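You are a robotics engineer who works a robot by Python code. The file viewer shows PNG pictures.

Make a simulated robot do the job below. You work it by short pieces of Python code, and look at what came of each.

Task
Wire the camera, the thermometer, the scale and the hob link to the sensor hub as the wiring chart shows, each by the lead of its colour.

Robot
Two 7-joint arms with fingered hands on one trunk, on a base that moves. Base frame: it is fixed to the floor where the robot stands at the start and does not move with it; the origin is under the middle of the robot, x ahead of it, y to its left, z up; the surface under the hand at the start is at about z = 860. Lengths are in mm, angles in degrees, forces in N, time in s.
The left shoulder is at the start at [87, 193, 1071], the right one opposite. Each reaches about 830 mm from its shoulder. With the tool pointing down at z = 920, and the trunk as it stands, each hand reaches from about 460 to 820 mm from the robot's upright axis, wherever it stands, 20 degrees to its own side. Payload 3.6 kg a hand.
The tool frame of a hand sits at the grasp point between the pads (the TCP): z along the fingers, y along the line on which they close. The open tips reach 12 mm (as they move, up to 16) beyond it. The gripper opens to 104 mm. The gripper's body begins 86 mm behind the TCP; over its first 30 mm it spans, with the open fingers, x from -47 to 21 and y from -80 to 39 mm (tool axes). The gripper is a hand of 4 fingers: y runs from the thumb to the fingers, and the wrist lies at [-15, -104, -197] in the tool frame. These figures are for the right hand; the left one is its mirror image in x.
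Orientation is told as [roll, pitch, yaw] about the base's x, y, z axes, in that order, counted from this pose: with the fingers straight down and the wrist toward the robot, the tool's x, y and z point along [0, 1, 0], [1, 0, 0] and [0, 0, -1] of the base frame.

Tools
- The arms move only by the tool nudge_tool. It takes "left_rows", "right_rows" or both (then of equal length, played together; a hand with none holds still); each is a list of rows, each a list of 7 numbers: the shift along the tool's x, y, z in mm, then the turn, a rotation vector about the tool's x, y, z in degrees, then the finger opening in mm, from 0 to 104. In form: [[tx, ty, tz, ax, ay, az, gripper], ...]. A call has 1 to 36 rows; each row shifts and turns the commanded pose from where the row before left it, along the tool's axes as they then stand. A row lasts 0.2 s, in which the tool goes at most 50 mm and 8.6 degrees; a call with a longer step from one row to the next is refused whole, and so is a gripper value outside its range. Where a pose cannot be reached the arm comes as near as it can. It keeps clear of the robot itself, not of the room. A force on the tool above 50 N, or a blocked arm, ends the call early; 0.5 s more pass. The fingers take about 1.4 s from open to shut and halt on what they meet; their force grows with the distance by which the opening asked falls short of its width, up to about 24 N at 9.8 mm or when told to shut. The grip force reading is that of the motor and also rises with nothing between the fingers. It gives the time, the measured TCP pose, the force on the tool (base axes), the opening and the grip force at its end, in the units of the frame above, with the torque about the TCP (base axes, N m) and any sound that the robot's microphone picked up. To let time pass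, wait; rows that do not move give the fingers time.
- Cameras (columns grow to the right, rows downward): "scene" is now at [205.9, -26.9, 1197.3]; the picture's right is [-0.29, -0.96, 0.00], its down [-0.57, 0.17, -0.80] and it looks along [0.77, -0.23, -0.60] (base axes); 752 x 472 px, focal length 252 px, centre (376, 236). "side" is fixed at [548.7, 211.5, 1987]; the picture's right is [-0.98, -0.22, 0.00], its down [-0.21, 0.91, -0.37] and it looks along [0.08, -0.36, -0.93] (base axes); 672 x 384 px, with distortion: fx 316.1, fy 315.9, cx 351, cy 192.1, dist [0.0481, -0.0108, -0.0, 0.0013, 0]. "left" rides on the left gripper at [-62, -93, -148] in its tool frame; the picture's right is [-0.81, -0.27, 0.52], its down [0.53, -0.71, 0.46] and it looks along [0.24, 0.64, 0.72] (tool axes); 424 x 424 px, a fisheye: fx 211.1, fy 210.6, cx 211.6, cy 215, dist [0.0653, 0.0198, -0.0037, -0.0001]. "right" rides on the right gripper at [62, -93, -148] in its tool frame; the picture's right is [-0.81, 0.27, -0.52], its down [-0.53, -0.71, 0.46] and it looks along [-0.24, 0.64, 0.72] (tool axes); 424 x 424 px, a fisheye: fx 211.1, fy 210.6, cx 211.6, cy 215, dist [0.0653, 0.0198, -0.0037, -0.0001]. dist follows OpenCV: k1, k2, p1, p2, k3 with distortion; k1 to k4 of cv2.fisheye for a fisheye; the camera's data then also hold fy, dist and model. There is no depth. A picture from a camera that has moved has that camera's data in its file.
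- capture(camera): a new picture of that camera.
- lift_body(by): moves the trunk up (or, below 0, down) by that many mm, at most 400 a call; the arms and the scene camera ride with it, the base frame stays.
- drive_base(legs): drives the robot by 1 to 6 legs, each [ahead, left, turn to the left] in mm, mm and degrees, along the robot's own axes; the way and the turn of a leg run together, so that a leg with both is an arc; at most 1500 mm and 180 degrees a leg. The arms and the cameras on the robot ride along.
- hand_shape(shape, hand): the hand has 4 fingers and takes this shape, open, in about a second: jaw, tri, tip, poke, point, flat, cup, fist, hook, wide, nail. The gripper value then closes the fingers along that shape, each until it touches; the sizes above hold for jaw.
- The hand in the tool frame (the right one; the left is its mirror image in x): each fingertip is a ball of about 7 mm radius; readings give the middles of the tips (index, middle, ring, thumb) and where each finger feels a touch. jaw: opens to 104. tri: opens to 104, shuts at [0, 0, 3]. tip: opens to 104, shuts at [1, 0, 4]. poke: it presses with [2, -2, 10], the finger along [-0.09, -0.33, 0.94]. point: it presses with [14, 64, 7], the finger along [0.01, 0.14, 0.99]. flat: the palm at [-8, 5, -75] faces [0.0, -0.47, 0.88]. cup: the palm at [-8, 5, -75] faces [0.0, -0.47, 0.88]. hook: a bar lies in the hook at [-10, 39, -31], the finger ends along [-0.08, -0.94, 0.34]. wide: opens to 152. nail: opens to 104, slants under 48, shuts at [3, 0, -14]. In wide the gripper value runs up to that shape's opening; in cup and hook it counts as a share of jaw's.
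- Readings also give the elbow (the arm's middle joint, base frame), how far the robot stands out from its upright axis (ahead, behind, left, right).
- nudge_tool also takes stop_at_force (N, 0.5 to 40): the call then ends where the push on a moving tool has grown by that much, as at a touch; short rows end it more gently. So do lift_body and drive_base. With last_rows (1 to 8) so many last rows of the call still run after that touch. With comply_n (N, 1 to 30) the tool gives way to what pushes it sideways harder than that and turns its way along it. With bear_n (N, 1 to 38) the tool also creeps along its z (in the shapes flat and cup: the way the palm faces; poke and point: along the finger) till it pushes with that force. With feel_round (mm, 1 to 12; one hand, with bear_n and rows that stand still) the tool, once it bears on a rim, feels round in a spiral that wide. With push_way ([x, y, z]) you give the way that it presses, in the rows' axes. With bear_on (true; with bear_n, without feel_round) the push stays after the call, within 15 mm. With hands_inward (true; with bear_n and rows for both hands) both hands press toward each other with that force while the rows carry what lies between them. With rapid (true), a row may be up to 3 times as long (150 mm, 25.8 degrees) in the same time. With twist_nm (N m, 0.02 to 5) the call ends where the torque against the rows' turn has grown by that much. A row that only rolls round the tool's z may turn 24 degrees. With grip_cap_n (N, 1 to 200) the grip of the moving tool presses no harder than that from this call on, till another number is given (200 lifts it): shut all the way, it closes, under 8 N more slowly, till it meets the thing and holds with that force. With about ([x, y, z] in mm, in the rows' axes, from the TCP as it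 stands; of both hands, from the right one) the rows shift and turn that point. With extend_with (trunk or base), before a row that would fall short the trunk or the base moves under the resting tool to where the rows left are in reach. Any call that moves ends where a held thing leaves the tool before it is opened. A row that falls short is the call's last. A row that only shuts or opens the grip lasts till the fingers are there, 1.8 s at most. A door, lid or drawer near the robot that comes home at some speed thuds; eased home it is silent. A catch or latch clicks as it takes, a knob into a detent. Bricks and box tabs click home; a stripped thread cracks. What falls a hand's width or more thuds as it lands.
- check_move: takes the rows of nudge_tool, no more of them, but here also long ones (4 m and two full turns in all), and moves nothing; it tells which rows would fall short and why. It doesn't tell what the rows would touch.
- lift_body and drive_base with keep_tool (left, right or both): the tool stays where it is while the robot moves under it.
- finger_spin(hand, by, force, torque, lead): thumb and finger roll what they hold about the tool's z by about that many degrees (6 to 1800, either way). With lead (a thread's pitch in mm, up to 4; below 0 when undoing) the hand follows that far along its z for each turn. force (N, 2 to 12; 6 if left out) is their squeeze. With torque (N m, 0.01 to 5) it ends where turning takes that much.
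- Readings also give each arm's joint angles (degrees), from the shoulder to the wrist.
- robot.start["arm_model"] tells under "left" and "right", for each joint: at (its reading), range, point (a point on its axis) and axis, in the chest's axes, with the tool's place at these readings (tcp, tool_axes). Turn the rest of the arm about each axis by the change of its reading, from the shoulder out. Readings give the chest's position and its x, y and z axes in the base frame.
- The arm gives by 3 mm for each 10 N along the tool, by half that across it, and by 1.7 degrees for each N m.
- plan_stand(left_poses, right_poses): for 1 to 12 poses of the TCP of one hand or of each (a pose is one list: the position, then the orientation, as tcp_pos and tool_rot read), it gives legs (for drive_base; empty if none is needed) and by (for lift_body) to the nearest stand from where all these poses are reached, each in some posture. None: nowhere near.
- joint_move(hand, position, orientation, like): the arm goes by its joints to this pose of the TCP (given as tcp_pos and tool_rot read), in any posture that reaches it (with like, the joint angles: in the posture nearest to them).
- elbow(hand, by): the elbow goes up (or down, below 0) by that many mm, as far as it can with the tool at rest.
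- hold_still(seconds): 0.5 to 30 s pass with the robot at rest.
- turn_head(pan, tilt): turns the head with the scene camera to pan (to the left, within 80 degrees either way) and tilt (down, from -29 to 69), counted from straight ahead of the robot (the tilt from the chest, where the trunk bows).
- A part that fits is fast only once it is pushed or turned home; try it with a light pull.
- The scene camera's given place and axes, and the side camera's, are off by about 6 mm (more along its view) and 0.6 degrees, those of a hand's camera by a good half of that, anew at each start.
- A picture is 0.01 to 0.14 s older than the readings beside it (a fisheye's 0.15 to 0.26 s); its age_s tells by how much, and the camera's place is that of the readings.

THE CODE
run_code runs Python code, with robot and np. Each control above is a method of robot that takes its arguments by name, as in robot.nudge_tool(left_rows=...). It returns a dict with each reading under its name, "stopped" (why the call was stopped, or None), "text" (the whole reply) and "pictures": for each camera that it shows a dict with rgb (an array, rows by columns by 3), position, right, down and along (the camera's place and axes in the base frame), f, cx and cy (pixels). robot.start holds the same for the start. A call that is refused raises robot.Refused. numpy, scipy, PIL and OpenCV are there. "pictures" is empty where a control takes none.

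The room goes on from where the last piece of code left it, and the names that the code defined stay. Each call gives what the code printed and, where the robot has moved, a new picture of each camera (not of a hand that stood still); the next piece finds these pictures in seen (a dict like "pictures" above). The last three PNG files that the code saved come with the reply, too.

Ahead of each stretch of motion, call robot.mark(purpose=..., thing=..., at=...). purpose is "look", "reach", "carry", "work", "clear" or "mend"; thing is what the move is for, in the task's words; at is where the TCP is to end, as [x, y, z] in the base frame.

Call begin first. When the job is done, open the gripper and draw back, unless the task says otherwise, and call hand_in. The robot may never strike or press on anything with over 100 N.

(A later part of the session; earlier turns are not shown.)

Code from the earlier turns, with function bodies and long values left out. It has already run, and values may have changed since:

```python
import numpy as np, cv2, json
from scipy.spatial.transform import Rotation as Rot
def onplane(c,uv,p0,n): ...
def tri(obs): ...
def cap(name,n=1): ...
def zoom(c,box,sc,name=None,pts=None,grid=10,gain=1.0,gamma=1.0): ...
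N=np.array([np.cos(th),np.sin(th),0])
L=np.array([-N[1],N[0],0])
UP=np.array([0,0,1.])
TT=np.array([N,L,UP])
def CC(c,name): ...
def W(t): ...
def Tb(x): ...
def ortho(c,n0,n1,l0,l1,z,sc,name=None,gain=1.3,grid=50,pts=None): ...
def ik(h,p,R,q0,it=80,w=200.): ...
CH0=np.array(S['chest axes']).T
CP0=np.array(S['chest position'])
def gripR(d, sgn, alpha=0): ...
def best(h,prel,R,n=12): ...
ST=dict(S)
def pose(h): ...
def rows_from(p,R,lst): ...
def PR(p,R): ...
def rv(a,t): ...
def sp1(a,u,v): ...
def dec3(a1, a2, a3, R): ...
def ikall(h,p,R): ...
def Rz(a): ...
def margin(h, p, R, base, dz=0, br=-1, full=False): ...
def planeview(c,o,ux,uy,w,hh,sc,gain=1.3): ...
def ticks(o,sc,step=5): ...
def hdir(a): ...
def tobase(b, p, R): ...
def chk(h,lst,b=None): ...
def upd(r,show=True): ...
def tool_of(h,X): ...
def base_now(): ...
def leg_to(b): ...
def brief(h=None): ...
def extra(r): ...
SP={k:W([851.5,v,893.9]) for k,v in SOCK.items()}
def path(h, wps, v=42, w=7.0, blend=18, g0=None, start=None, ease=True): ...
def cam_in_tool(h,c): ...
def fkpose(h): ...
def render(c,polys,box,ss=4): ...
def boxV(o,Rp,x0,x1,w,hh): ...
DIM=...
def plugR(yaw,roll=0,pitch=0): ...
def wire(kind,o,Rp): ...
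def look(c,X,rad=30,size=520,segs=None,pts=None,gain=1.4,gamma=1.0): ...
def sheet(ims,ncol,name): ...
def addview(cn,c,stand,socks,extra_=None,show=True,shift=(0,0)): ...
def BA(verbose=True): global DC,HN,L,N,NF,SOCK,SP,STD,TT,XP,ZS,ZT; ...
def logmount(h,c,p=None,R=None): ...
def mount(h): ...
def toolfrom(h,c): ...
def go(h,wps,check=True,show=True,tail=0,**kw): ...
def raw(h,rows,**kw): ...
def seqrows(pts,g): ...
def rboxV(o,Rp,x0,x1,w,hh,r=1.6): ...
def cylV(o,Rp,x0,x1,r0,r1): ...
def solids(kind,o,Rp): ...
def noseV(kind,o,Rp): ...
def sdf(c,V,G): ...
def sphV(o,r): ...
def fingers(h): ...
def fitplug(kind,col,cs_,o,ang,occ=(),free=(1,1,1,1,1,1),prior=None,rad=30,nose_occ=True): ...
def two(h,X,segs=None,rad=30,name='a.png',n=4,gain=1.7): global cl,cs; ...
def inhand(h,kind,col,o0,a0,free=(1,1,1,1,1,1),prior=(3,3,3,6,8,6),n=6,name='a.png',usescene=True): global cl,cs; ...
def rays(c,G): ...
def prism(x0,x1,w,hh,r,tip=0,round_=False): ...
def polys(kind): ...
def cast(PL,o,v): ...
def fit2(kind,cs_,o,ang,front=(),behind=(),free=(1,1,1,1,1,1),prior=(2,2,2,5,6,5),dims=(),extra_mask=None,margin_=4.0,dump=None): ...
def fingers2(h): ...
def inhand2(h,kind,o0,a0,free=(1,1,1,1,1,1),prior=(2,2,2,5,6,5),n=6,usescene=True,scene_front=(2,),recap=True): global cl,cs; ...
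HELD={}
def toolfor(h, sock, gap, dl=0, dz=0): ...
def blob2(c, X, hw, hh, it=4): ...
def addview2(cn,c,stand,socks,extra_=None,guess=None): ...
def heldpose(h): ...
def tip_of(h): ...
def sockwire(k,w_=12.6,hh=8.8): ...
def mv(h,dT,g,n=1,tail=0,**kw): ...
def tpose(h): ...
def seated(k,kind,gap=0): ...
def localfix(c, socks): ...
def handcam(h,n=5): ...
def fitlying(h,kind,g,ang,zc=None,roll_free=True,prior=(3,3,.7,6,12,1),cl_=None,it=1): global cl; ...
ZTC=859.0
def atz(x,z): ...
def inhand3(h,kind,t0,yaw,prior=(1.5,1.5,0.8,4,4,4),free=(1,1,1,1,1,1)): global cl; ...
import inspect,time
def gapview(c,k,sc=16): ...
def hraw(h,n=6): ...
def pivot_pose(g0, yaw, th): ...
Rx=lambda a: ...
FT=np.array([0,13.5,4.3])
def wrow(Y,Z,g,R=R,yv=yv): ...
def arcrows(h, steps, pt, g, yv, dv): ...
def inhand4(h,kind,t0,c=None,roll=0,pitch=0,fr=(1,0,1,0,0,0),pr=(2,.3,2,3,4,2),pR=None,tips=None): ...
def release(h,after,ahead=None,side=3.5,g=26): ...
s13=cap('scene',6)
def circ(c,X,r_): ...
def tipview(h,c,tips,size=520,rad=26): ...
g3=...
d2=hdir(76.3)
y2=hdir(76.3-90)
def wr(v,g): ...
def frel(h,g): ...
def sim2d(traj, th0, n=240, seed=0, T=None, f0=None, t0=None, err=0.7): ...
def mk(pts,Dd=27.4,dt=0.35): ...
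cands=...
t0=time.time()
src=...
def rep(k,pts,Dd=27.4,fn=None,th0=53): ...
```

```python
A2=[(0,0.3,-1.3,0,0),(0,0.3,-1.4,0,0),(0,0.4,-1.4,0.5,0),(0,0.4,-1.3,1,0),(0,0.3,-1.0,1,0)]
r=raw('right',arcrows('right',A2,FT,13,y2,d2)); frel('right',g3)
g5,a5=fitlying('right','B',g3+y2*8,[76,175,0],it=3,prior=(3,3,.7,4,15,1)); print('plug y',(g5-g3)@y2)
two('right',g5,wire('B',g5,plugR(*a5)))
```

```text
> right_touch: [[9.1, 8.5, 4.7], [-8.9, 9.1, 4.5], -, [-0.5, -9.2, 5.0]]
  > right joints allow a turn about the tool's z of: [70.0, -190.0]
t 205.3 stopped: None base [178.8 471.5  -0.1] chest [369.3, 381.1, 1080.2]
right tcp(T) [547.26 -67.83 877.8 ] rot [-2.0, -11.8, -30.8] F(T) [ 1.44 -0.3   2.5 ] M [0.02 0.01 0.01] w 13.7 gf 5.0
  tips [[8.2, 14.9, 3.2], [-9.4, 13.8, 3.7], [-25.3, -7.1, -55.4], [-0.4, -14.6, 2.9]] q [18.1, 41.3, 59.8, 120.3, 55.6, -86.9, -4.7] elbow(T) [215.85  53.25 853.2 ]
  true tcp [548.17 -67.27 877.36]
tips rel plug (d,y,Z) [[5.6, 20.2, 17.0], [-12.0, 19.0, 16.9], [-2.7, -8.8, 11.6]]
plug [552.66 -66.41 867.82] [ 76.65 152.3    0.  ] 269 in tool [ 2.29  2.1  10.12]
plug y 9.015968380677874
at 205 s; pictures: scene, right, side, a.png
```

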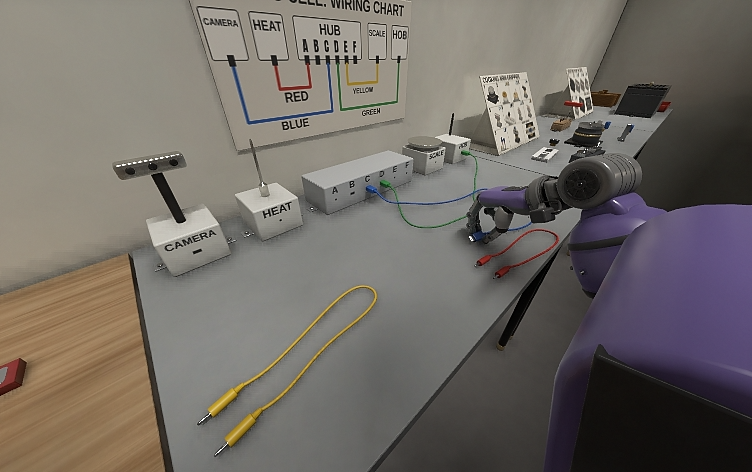

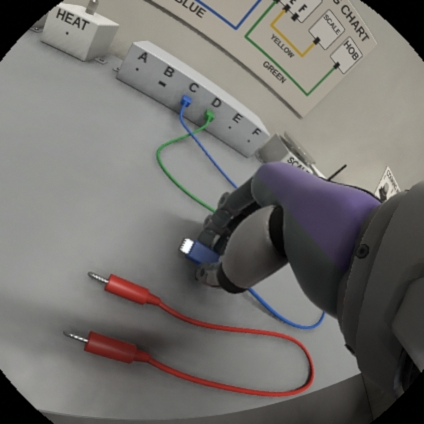

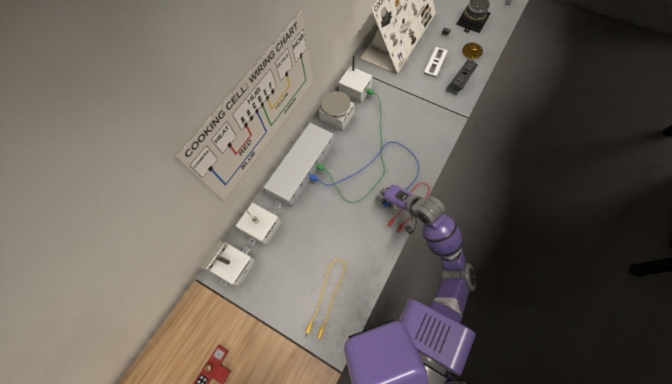

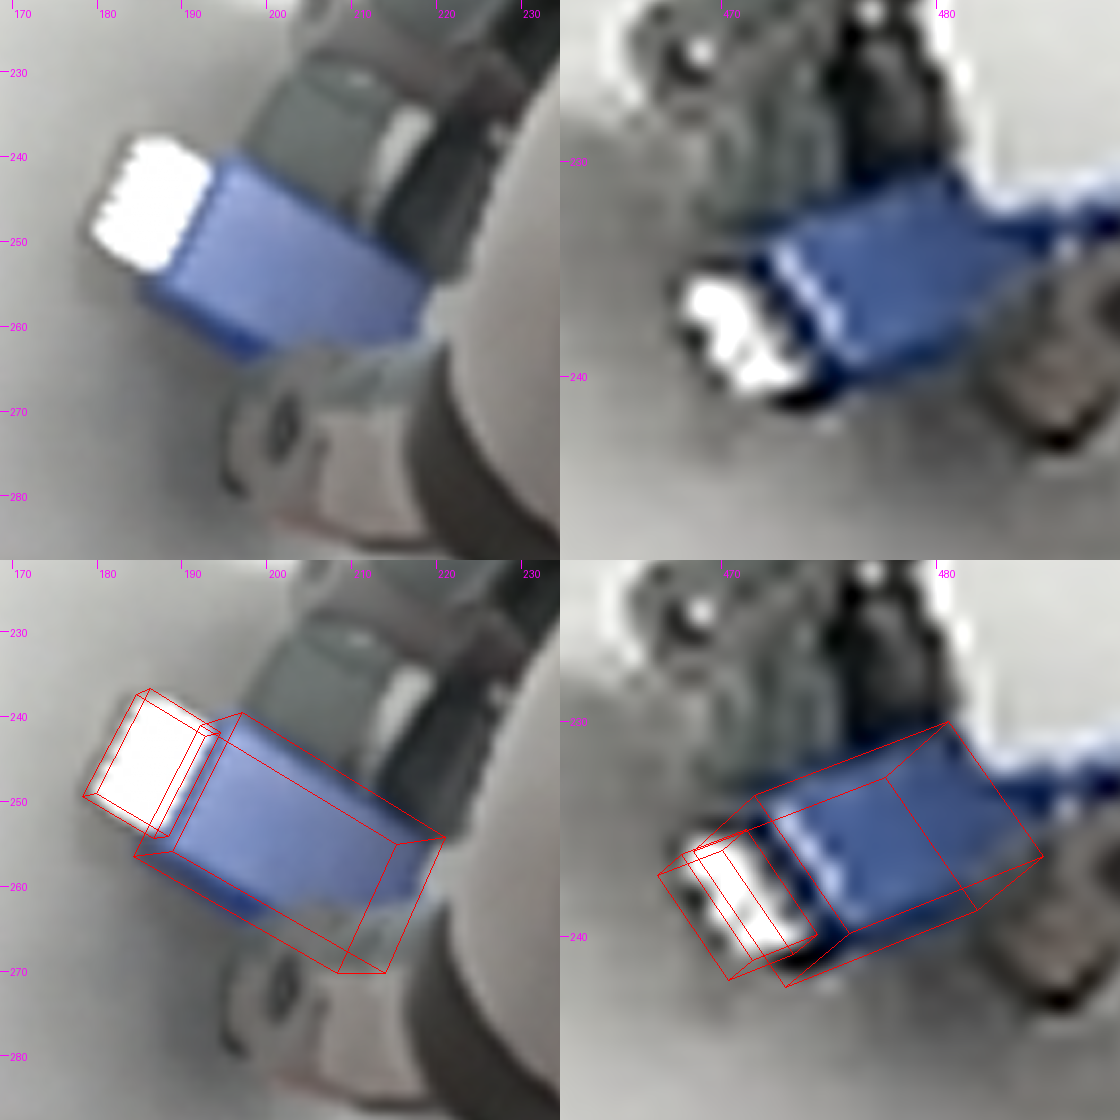

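```python
p,R=tpose('right'); print(Tb((R@Rot.from_rotvec([0,2,0],degrees=True).as_matrix())[:,2]*57.3),Tb(R[:,2]*57.3))
B2_=[(0,0,-0.2,1.5,0.3),(0,0,-0.2,2.7,0.5),(0,0,-0.2,3,0.5),(0,0,-0.2,2.8,0.5),(0,0,-0.1,1.8,0.2)]
r=raw('right',arcrows('right',B2_,np.array([0,-14.6,3.]),13,y2,d2)); frel('right',g3)
g6,a6=fitlying('right','B',g3+y2*9,[76,175,0],it=3,prior=(3,3,.7,4,15,1)); print('plug y',(g6-g3)@y2)
two('right',g6,wire('B',g6,plugR(*a6)))
```

```text
[ 11.37  -2.9  -56.09] [ 10.87  -4.83 -56.05]
  > right_touch: [[9.2, 9.0, 3.8], [-9.5, 8.8, 4.6], -, [-1.2, -7.6, 2.3]]
  > right joints allow a turn about the tool's z of: [160.0, -110.0]
t 206.8 stopped: None base [178.8 471.5  -0.1] chest [369.2, 381.1, 1080.3]
right tcp(T) [548.75 -68.64 872.9 ] rot [-0.1, 0.3, -30.9] F(T) [0.6  0.07 1.5 ] M [ 0.    0.   -0.01] w 14.8 gf 4.3
  tips [[9.1, 14.5, 3.2], [-9.4, 13.8, 3.7], [-25.1, -5.0, -65.2], [-0.8, -14.7, 3.1]] q [19.6, 50.8, 54.3, 112.8, 58.6, -94.6, 0.5] elbow(T) [230.09  19.5  891.7 ]
  true tcp [549.81 -68.3  872.72]
tips rel plug (d,y,Z) [[6.0, 21.3, 9.4], [-12.5, 20.4, 9.0], [-3.6, -8.0, 9.7]]
plug [551.06 -65.7  864.79] [ 76.48 180.64   0.  ] 280 in tool [2.84 0.6  7.93]
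plug y 7.296200705959963
at 207 s; pictures: scene, right, side, a.png
```

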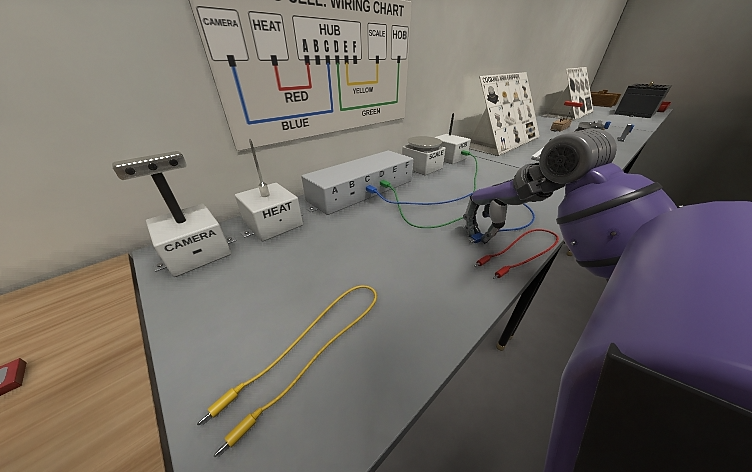

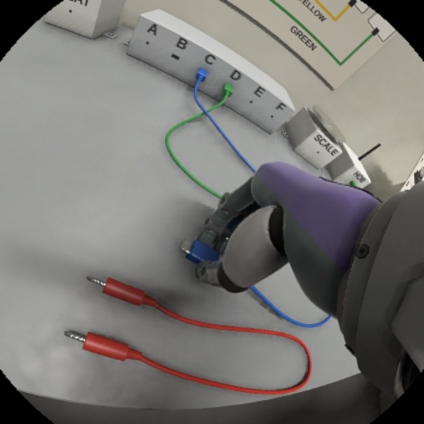

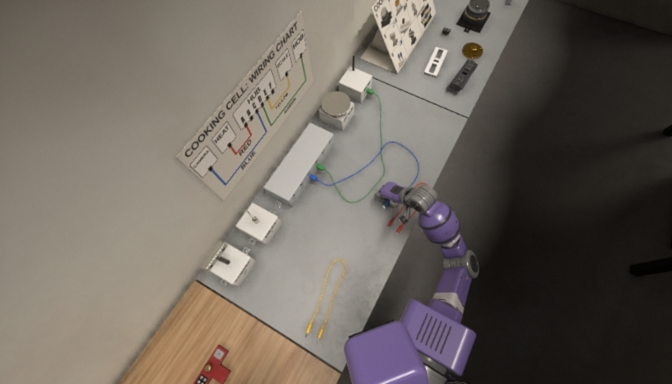

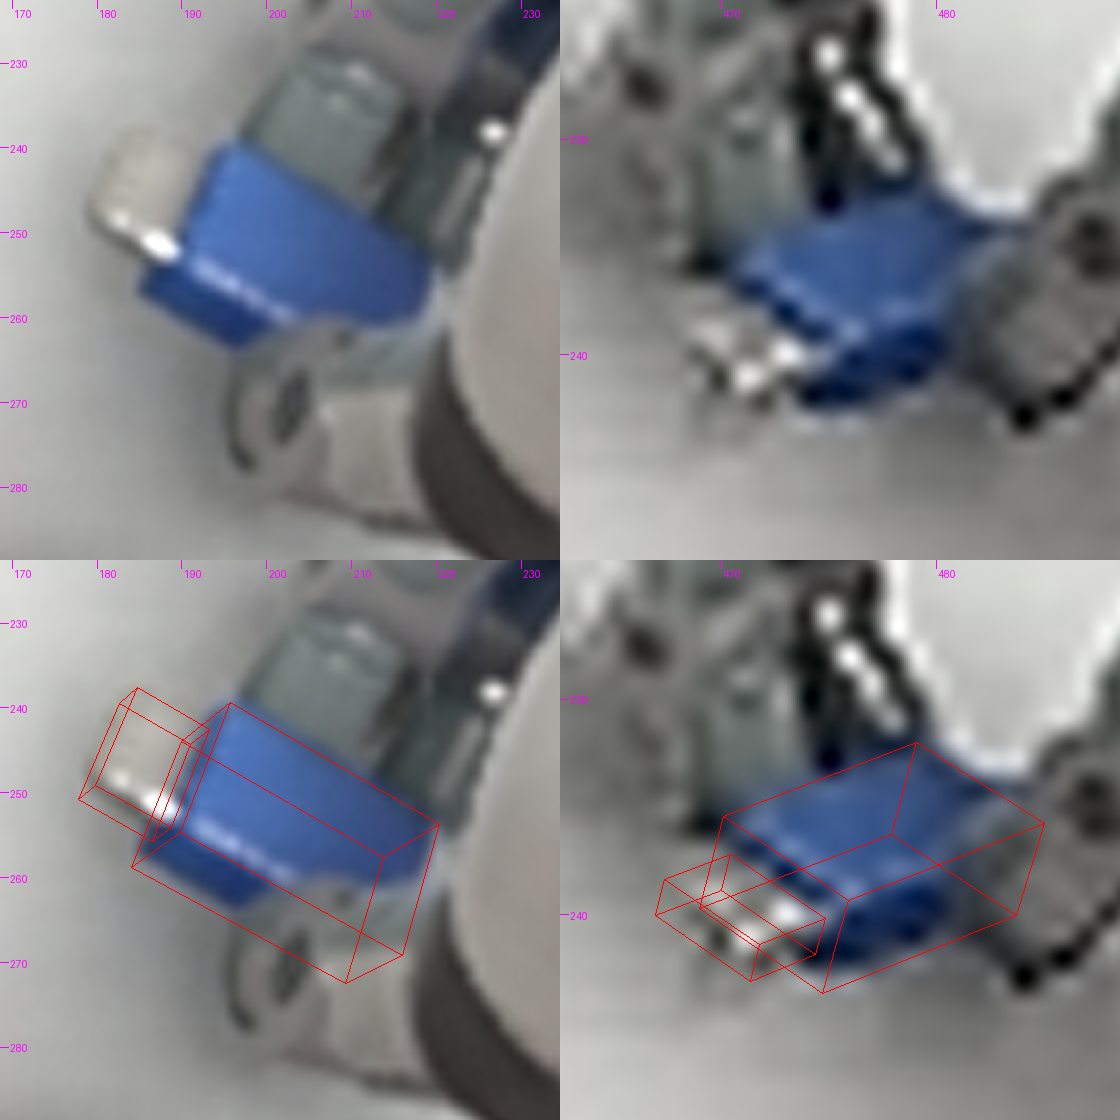

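```python
def elbows(h,p,R,b):
    Rb=TT.T@Rz(b[2]); pb=W([b[0],b[1],0]); pr=Rb.T@(p-pb); Rr=Rb.T@R
    Q,E,mg=ikall(h,CH0.T@(pr-CP0),CH0.T@Rr); ok=(mg>0)&(Q[:,5]<0); Ew=(E@CH0.T+CP0)@Rb.T+pb
    return Q[ok],Ew[ok]@TT.T,mg[ok]
def follow(h,lst,b,q0):
    q=np.array(q0,float)
    for p_,R_ in lst:
        Q,E,mg=elbows(h,p_,R_,b); i=np.linalg.norm(Q-q,axis=1).argmin(); q=Q[i]
        print(Tb(p_).round(0),'nearest q',q.round(0),'elbow',E[i].round(0),'mg',round(mg[i]),'| lowest',E[E[:,2].argmin()].round(0),'highest',E[E[:,2].argmax()].round(0))
b=base_now(); p,R=tpose('right')
lst=[(p,R),(p+UP*35,R)]
for s_ in [.2,.4,.6,.8,1]:
    lst.append(((p+UP*45)*(1-s_)+W([765,68,920])*s_,gripR(hdir(76*(1-s_)),1,0)))
lst+=[(W([837,68,902]),gripR(N,1,0)),(W([831,68,897]),gripR(N,1,17))]
follow('right',lst,b,ST['right_joint angles'])
```

```text
[550. -68. 873.] nearest q [ 17.  51.  56. 113.  59. -93.   1.] elbow [228.  21. 896.] mg 22 | lowest [330.  76. 841.] highest [ 342.   82. 1302.]
[550. -68. 908.] nearest q [ 19.  55.  57. 112.  62. -97.   3.] elbow [239.   9. 914.] mg 18 | lowest [316.  45. 868.] highest [ 300.   84. 1313.]
[593. -41. 918.] nearest q [ 23.  63.  44. 116.  54. -97.  29.] elbow [262.  -7. 943.] mg 18 | lowest [339.  45. 876.] highest [ 306.   88. 1315.]
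[636. -14. 919.] nearest q [  42.   70.   16.  116.   47. -101.   54.] elbow [306. -17. 977.] mg 14 | lowest [514. 223. 888.] highest [ 341.   92. 1310.]
[679.  13. 919.] nearest q [  72.   62.  -14.  109.   35. -114.   68.] elbow [381.   6. 969.] mg 1 | lowest [507. 223. 879.] highest [ 385.   95. 1295.]
[722.  41. 920.] nearest q [ 109.   62.  -61.   97.   46. -113.   94.] elbow [ 430.   14. 1039.] mg 2 | lowest [520. 230. 894.] highest [ 434.  100. 1265.]
[765.  68. 920.] nearest q [ 123.   50.  -79.   80.   52. -115.  108.] elbow [ 488.   59. 1071.] mg 0 | lowest [544. 248. 929.] highest [ 486.  114. 1220.]
[837.  68. 902.] nearest q [ 124.   35.  -83.   50.   49. -104.   99.] elbow [ 538.  124. 1074.] mg 11 | lowest [561. 223. 984.] highest [ 540.  160. 1163.]
[831.  68. 897.] nearest q [120.  49. -82.  77.  46. -98. 119.] elbow [ 492.   63. 1059.] mg 17 | lowest [530. 222. 912.] highest [ 500.  112. 1194.]
at 207 s; pictures: none, as the robot has not moved
```

```python
robot.mark(purpose='carry',thing='blue lead to the camera socket',at=[float(x) for x in SP['CAM']-N*18+UP*8])
r=raw('right',[[0,0,0,0,0,0,0]]*2)
p,R=tpose('right')
r=go('right',[(p+UP*35+N*6,R,0),(W([640,-25,930]),gripR(hdir(50),1,6),0),(W([735,62,925]),gripR(hdir(14),1,10),0)],blend=14,v=38)
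if r and Tb(ST['right_elbow'])[2]>960:
    r=upd(robot.drive_base(legs=[leg_to((180,795,0))]),False); extra(r); brief('right')
```

```text
> left_mean force: [0.0, 0.1, -0.07]
  > right_mean force: [0.44, -0.13, 0.74]
  > right_touch: [[8.1, 9.1, 2.8], [-9.3, 9.4, 3.8], -, [-1.0, -8.8, 1.1]]
  > right joints allow a turn about the tool's z of: [160.0, -110.0]
t 207.5 stopped: None base [178.8 471.5  -0.1] chest [369.3, 381.1, 1080.2]
right tcp(T) [548.65 -68.67 872.5 ] rot [-0.1, 0.2, -30.9] F(T) [0.36 0.21 0.6 ] M [ 0.   -0.04 -0.03] w 13.1 gf 24.0
  tips [[9.0, 14.2, 3.0], [-9.8, 14.0, 3.7], [-24.7, -4.0, -64.6], [-0.8, -11.5, 1.8]] q [19.5, 50.7, 54.4, 112.9, 58.5, -94.6, 0.5] elbow(T) [230.47  22.43 891.7 ]
  true tcp [548.79 -68.98 872.11]
  > right_touch: [[8.2, 8.7, 3.3], [-10.0, 9.0, 3.7], -, [-1.8, -8.3, 1.8]]
  > right joints allow a turn about the tool's z of: [100.0, -190.0]
t 210.4 stopped: None base [178.8 471.5  -0.1] chest [369.6, 380.4, 1082.3]
right tcp(T) [736.38  62.62 924.5 ] rot [10.0, 0.0, -92.6] F(T) [-0.07 -0.12 -1.  ] M [-0.03  0.04  0.01] w 12.3 gf 24.1
  tips [[8.5, 13.2, 2.8], [-10.3, 14.3, 3.7], [-25.5, -3.9, -64.8], [-2.4, -11.7, 2.0]] q [93.5, 56.5, -39.2, 102.1, 35.0, -115.4, 94.9] elbow(T) [431.72  24.45 991.7 ]
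  true tcp [736.07  62.06 925.33] err [1.07 0.06 0.33] rot err [-0.02  0.04 -0.14]
  > right_touch: [[7.6, 9.1, 2.8], [-10.2, 8.8, 3.7], -, [-2.3, -8.1, 2.1]]
t 213.8 stopped: None base [182.2 787.   -0.5] chest [463.4, 689.0, 1080.6]
right tcp(T) [738.76 383.92 924.2 ] rot [10.1, 0.1, -92.5] F(T) [ 0.87 -0.47 -0.6 ] M [-0.   -0.02  0.03] w 12.7 gf 24.0
  tips [[8.5, 13.2, 2.8], [-10.3, 13.2, 3.6], [-25.5, -3.9, -64.8], [-2.4, -11.7, 2.0]] q [93.4, 56.6, -39.0, 102.2, 35.0, -115.4, 94.8] elbow(T) [434.4  347.93 993.8 ]
at 214 s; pictures: scene, right, left, side
```

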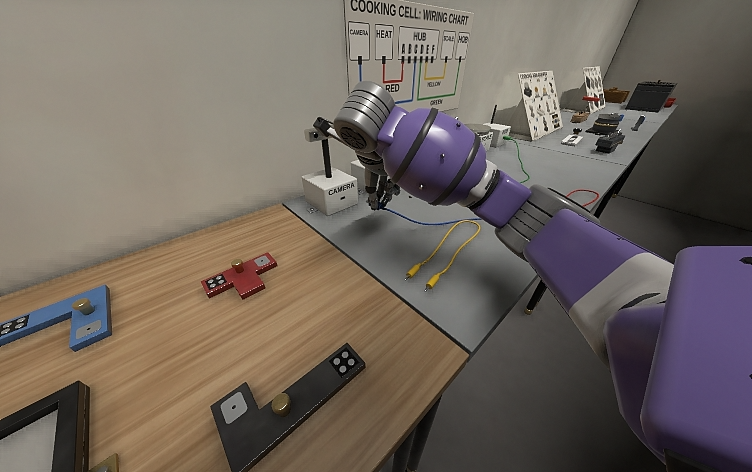

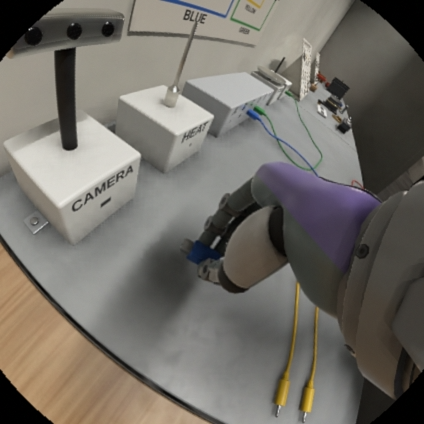

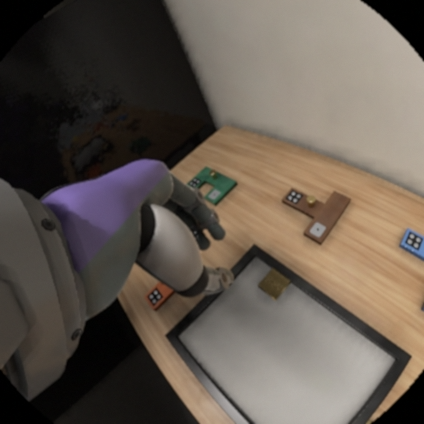

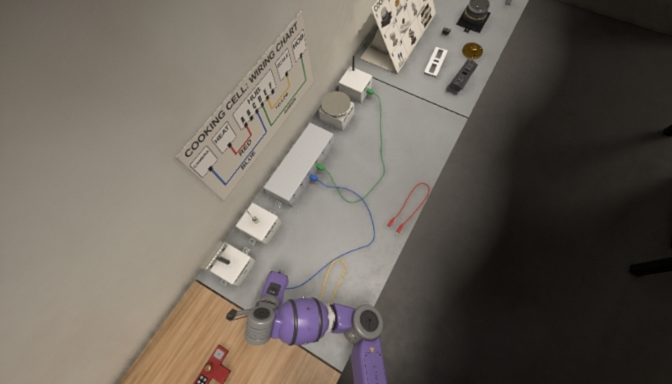

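```python
r15=hraw('right',8); s15=cap('scene',6)
addview2('right',r15,5,['CAM','HEAT']); addview2('scene',s15,5,['CAM'])
BA()
cr=CC(r15,'right'); cs=CC(s15,'scene'); c13=CC(s13,'scene'); sd=CC(cap('side',8),'side')
for c in(cr,cs,c13):
    b_=np.array(blob2(c,SP['CAM'],11,8.5)); print('CAM',Tb(onplane(c,b_,SP['CAM'],N)-SP['CAM']))
sheet([zoom(c13,(105,140,195,200),7,gain=1.3),zoom(cr,(0,0,135,90),4.66,gain=1.3),zoom(cs,(295,100,385,160),7,gain=1.5),ortho(sd,420,900,-200,520,ZTC+3,0.875,gain=1.4)],2,'a.png')
```

```text
CAM [1.28 0.53] HEAT [0.65 0.7 ] 
CAM [0.56 0.  ] 
rms 0.5411957057465853 zs,zt,ztable,head,nface [895.57 932.48 861.25 -16.4  854.22]
{'CAM': 393.8, 'HEAT': 234.3, 'A': 89.6, 'B': 37.8, 'C': -14.1, 'D': -65.9, 'E': -118.0, 'F': -169.8, 'SCALE': -314.7, 'HOB': -474.7}
[[ 5.02 -0.06 19.14  0.45  0.01 -0.09]
 [-0.14 -1.63  2.11  0.24  0.06  0.13]
 [-0.78  0.78  2.49 -0.06 -0.19  0.11]
 [ 0.91  0.47 -0.85  0.28  0.17  0.04]]
view noise [0.83 0.87 0.63 0.15 0.03 0.1 ] stands [-0.04 -0.03 -0.02 -0.33 -0.18  0.01  0.08 -0.61 -0.01  0.03  0.57  0.    0.03  0.15  0.    0.17  0.09  0.01]
CAM [-0.   -0.39 -0.56]
CAM [-0.   -0.75 -0.25]
CAM [ 0.   -0.32  0.14]
at 214 s; pictures: a.png
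```

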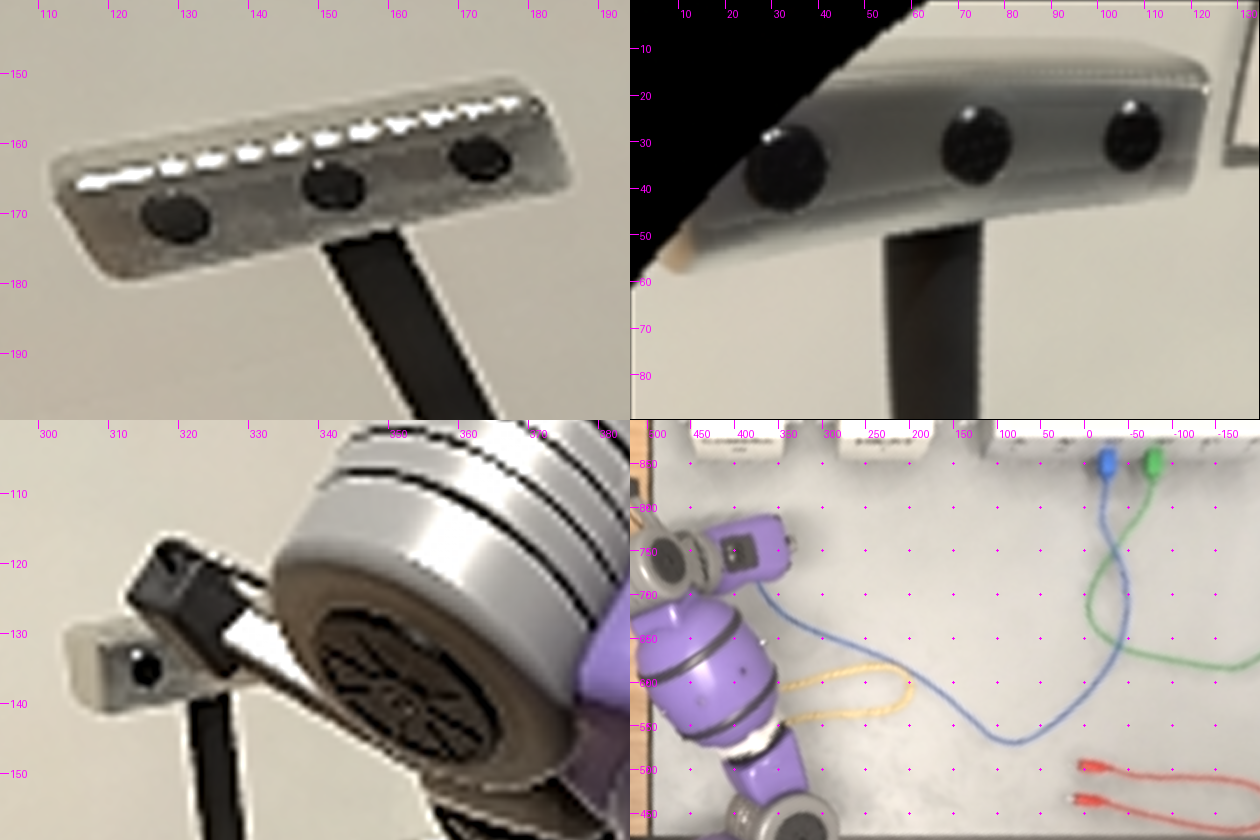

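```python
ZTC=860.8
for a,b_ in [((129.5,170.7),(33,35.5)),((152,166.3),(74,31)),((173,162.3),(107.5,29)),((121,179),(10,57))]:
    X,e=tri([(c13,a),(cr,b_)]); print(Tb(X),e)
print('camera at insertion',Tb(SP['CAM']-N*17+UP*7+gripR(N,1,0)@mount('right')[0]))
cl=handcam('right',10); p,R=tpose('right'); cs=CC(cap('scene',6),'scene')
def inhand5(h,kind,t0,c,fr=(1,0,1,0,0,0),pr=(2,.5,2,3,4,2),use_scene=None):
    # fit in the tool frame: x,y,z, yaw, roll, pitch
    p,R=tpose(h); tp=np.array(ST[h+'_fingertips'],float); sg=1 if h=='right' else -1
    sl_=(tp[0,1]-tp[1,1])/(tp[0,0]-tp[1,0]); yf=tp[1,1]+sl_*(tp[3,0]-tp[1,0]); y0=(yf+tp[3,1])/2
    Rv=gripR(N,sg,0); A=Rv@R.T; p0=W([700,0,900])
    def mv_(c):
        c=dict(c); c['position']=p0+A@(c['position']-p)
        for k in('right','down','along'): c[k]=A@np.array(c[k])
        return c
    F=[[(A@(V-p).T).T+p0 for V in fingers2(h)]][0]
    ax=Rv@np.array([sg,sg*sl_,0]); yaw=np.degrees(np.arctan2(ax@L,ax@N))
    o=p0+Rv@np.array([t0[0],y0+sl_*(t0[0]-tp[3,0]),t0[2]]); a=[yaw,0,0]
    cc=[mv_(c)]+([mv_(use_scene)] if use_scene else [])
    for i in range(2):
        o,a,cst,_=fit2(kind,cc,o,a,front=[[F[2]]]+[F]*(len(cc)-1),behind=[F[:2]]+[[]]*(len(cc)-1),free=fr,prior=pr,dump='b.png')
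    t=Rv.T@(o-p0); Rr=Rv.T@plugR(*a); D_=DIM[kind]
    print('in tool',t.round(2),'yaw,roll,pitch',np.round(a,1),'cost',round(cst),'tip',(t+Rr[:,0]*(D_['bl']/2+D_['nl'])).round(2)); return t,Rr,kind
for fr in [(1,0,1,0,0,0),(1,0,1,0,1,0),(1,1,1,1,1,1)]:
    H=inhand5('right','B',(2.8,0,7),cl,fr=fr)
o=p+R@H[0]; Rp=R@H[1]
sheet([look(c,o+Rp[:,0]*6,size=500,rad=26,gain=1.7,gamma=0.8,segs=sg) for sg in [None,wire('B',o,Rp)] for c in [cl,cs]],2,'a.png')
```

```text
[ 895.98  421.46 1042.19] [array([0.1, 0.1]), array([-0. , -0.2])]
[ 895.9   393.6  1042.01] [array([0.1, 0.2]), array([-0. , -0.5])]
[ 896.45  365.56 1041.78] [array([0.1, 0.2]), array([-0. , -0.4])]
[ 897.94  435.86 1032.05] [array([0.1, 0.2]), array([-0.1, -0.6])]
camera at insertion [ 899.13  486.14 1049.81]
in tool [2.02 0.75 8.15] yaw,roll,pitch [0. 0. 0.] cost 333 tip [24.42  0.75  8.15]
in tool [2.1  0.75 8.06] yaw,roll,pitch [ 0.  -1.7  0. ] cost 332 tip [24.5   0.75  8.06]
in tool [2.01 1.13 8.09] yaw,roll,pitch [ 1.6 -3.7 -3.6] cost 327 tip [24.35  0.51  9.49]
at 214 s; pictures: b.png, a.png
```

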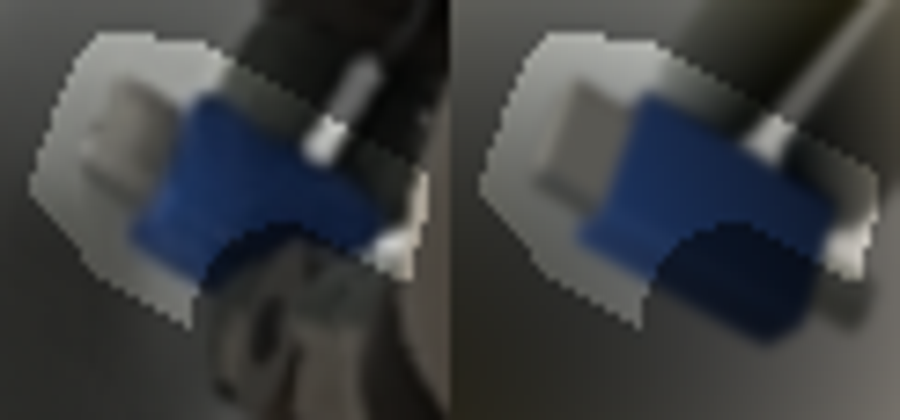

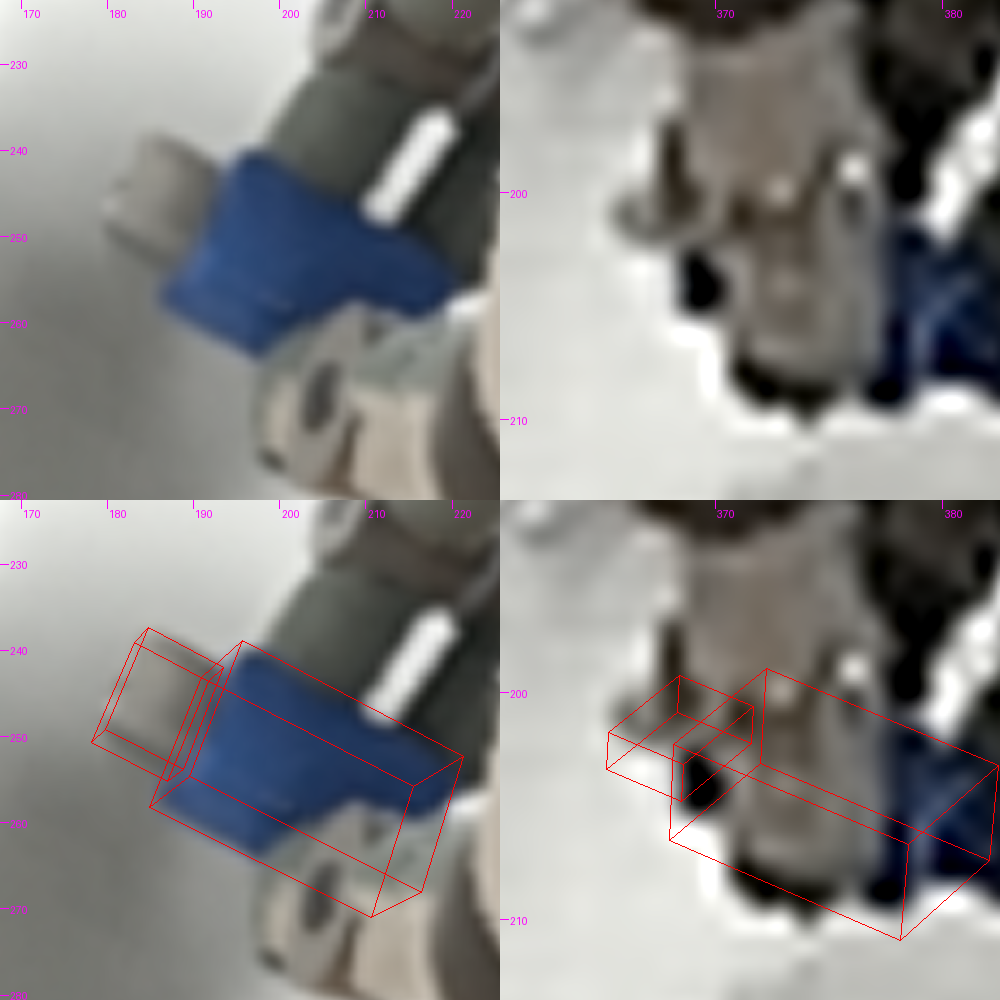

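```python
for cc in [dict(fr=(1,0,1,0,0,0)),dict(fr=(1,1,1,0,0,0),pr=(2,2,2,3,4,2))]:
    H2=inhand5('right','B',(2.8,0,7),cl,use_scene=cs,**cc)
p,R=tpose('right'); T_=[p+R@np.array(ST['right_fingertips'][i]) for i in(0,1,3)]
o=p+R@np.array([2.2,0.5,6.5]); Rp=R@gripR(N,1,0).T@plugR(0)
sheet([look(c,o,size=620,rad=28,gain=1.7,gamma=0.8,segs=sg(c)) for sg in [lambda c:sum([circ(c,X,7) for X in T_],[]),lambda c:wire('B',o,Rp)] for c in [cl,cs]],2,'a.png')
```

```text
in tool [2.47 0.75 7.42] yaw,roll,pitch [0. 0. 0.] cost 401 tip [24.87  0.75  7.42]
in tool [2.41 0.26 7.03] yaw,roll,pitch [0. 0. 0.] cost 395 tip [24.81  0.26  7.03]
at 214 s; pictures: b.png, a.png
```

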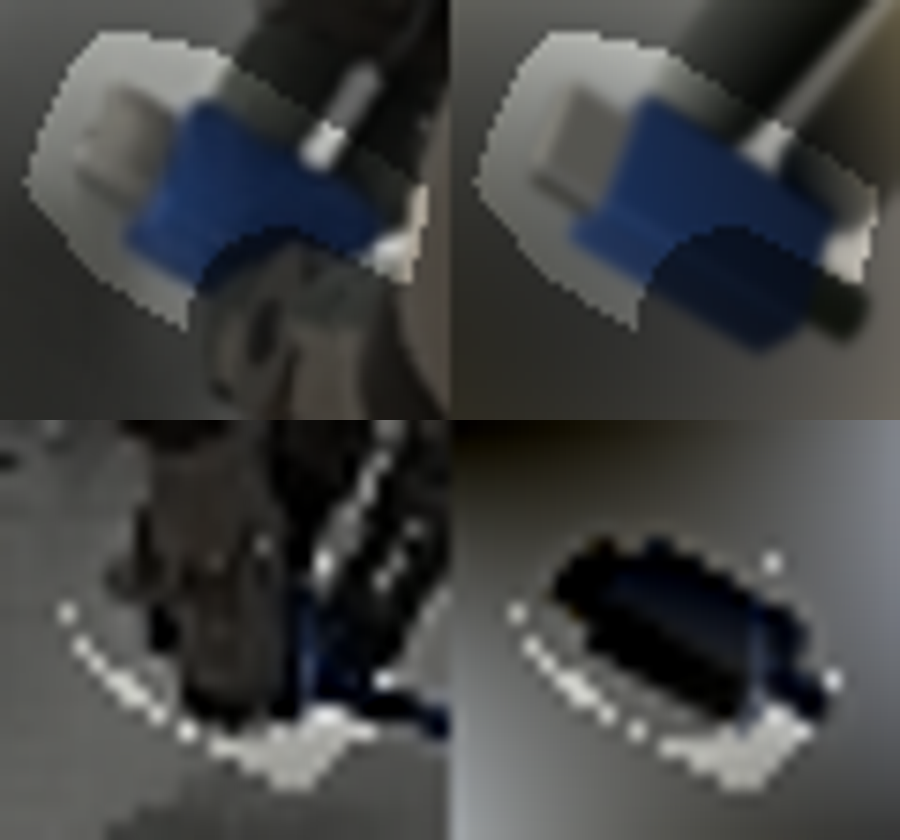

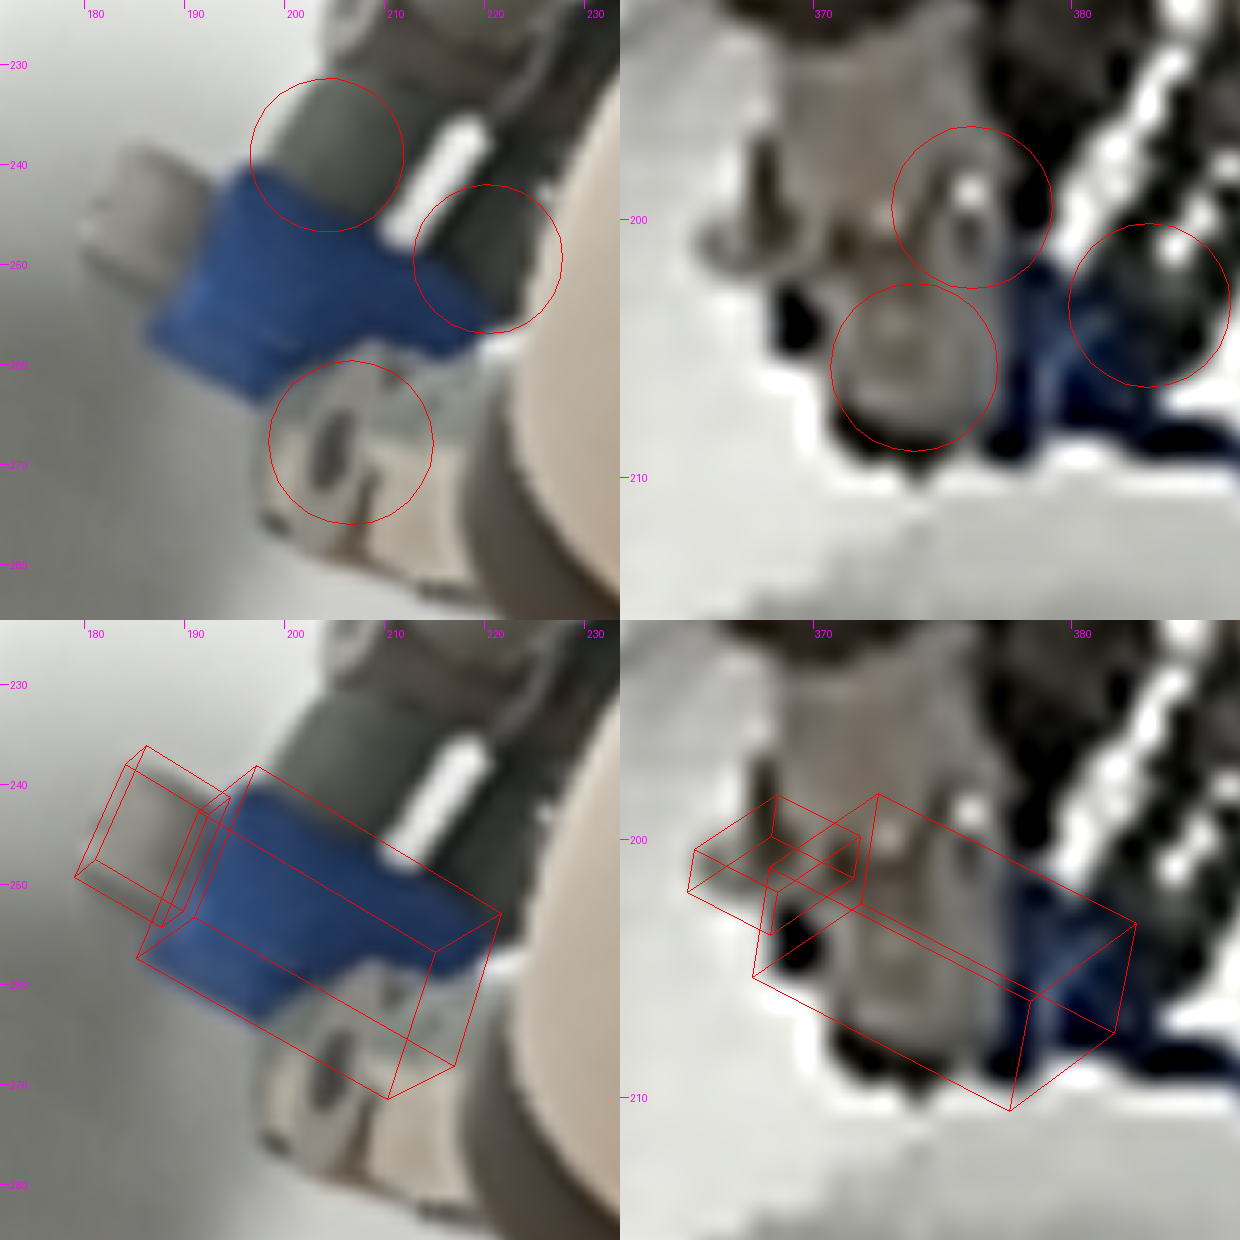

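```python
HELD['right']=(np.array([2.4,0.3,6.9]),gripR(N,1,0).T@plugR(0.3,-0.8,-0.5),'B')
p1,R1=toolfor('right','CAM',24,dl=-0.5,dz=2); p2,R2=toolfor('right','CAM',3.0,dl=-0.5,dz=-0.3)
r=go('right',[(p1,R1,0),(p2,R2,0)],v=26,blend=6)
if r:
    e=Tb(tip_of('right')-SP['CAM']); print('tip',e)
    robot.mark(purpose='work',thing='blue plug into the camera socket',at=[float(x) for x in toolfor('right','CAM',-8.9)[0]])
    p,R=tpose('right'); cor=L*(-0.5-e[1])*0.7+UP*(-0.3-e[2])*0.7
    rows=[[float(x) for x in R.T@(N*1.5+cor)]+[0,0,0,0]]+[[float(x) for x in R.T@(N*2.0)]+[0,0,0,0]]*5
    r=raw('right',rows,stop_at_force=6)
    print('tip',Tb(tip_of('right')-SP['CAM']),Tb(tpose('right')[0]-SP['CAM']))
    o,Rp,kind=heldpose('right'); two('right',SP['CAM']-N*10,sockwire('CAM',13,5)+wire(kind,o,Rp),rad=35,gain=1.5)
```

```text
> right_touch: [[8.4, 9.0, 2.9], [-10.3, 9.0, 4.1], -, [-1.3, -7.4, 2.3]]
  > right joints allow a turn about the tool's z of: [20.0, -150.0]
t 215.5 stopped: None base [182.7 787.2  -0.5] chest [462.8, 690.8, 1083.8]
right tcp(T) [825.14 395.41 904.  ] rot [0.4, 0.6, -106.4] F(T) [-0.11 -1.39 -0.5 ] M [-0.06 -0.02  0.02] w 12.7 gf 24.9
  tips [[8.5, 13.2, 2.8], [-10.3, 13.2, 3.6], [-25.5, -3.9, -64.8], [-2.4, -11.7, 2.0]] q [114.7, 35.1, -62.1, 56.9, 33.4, -111.1, 95.6] elbow(T) [ 534.32  440.35 1040.8 ]
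  true tcp [825.82 395.26 904.67] err [-0.54  1.73  2.51] rot err [-0.21  0.07  0.26]
tip [-3.54  1.31  2.18]
  > right_touch: [[7.5, 8.1, 3.5], [-10.1, 9.7, 4.6], -, [-1.8, -7.7, 1.9]]
  > right joints allow a turn about the tool's z of: [20.0, -140.0]
  > stopped in row 5 (right hand): the force on the tool changed by as much as was asked; the commanded pose now lies on the row's line, as far along as the tool got
t 217.0 stopped: stopped in row 5 (right hand): the force on the tool changed by as much as was asked; the commanded pose now lies on the row's line, as far along as the tool got base [182.8 787.1  -0.4] chest [462.5, 690.9, 1083.8]
right tcp(T) [829.64 392.15 902.7 ] rot [0.2, 0.6, -106.5] F(T) [-1.2  0.9  0.9] M [-0.02  0.04  0.02] w 13.4 gf 24.2
  tips [[8.4, 12.6, 3.3], [-10.3, 13.2, 3.6], [-25.5, -3.9, -64.8], [-2.4, -11.7, 2.0]] q [115.1, 34.1, -62.2, 54.3, 32.7, -110.1, 94.7] elbow(T) [ 533.62  443.79 1043.8 ]
  true tcp [830.26 392.   902.76]
tip [ 0.86 -1.99  0.18] [-23.96  -1.83   7.19]
at 217 s; pictures: scene, right, side, a.png
```

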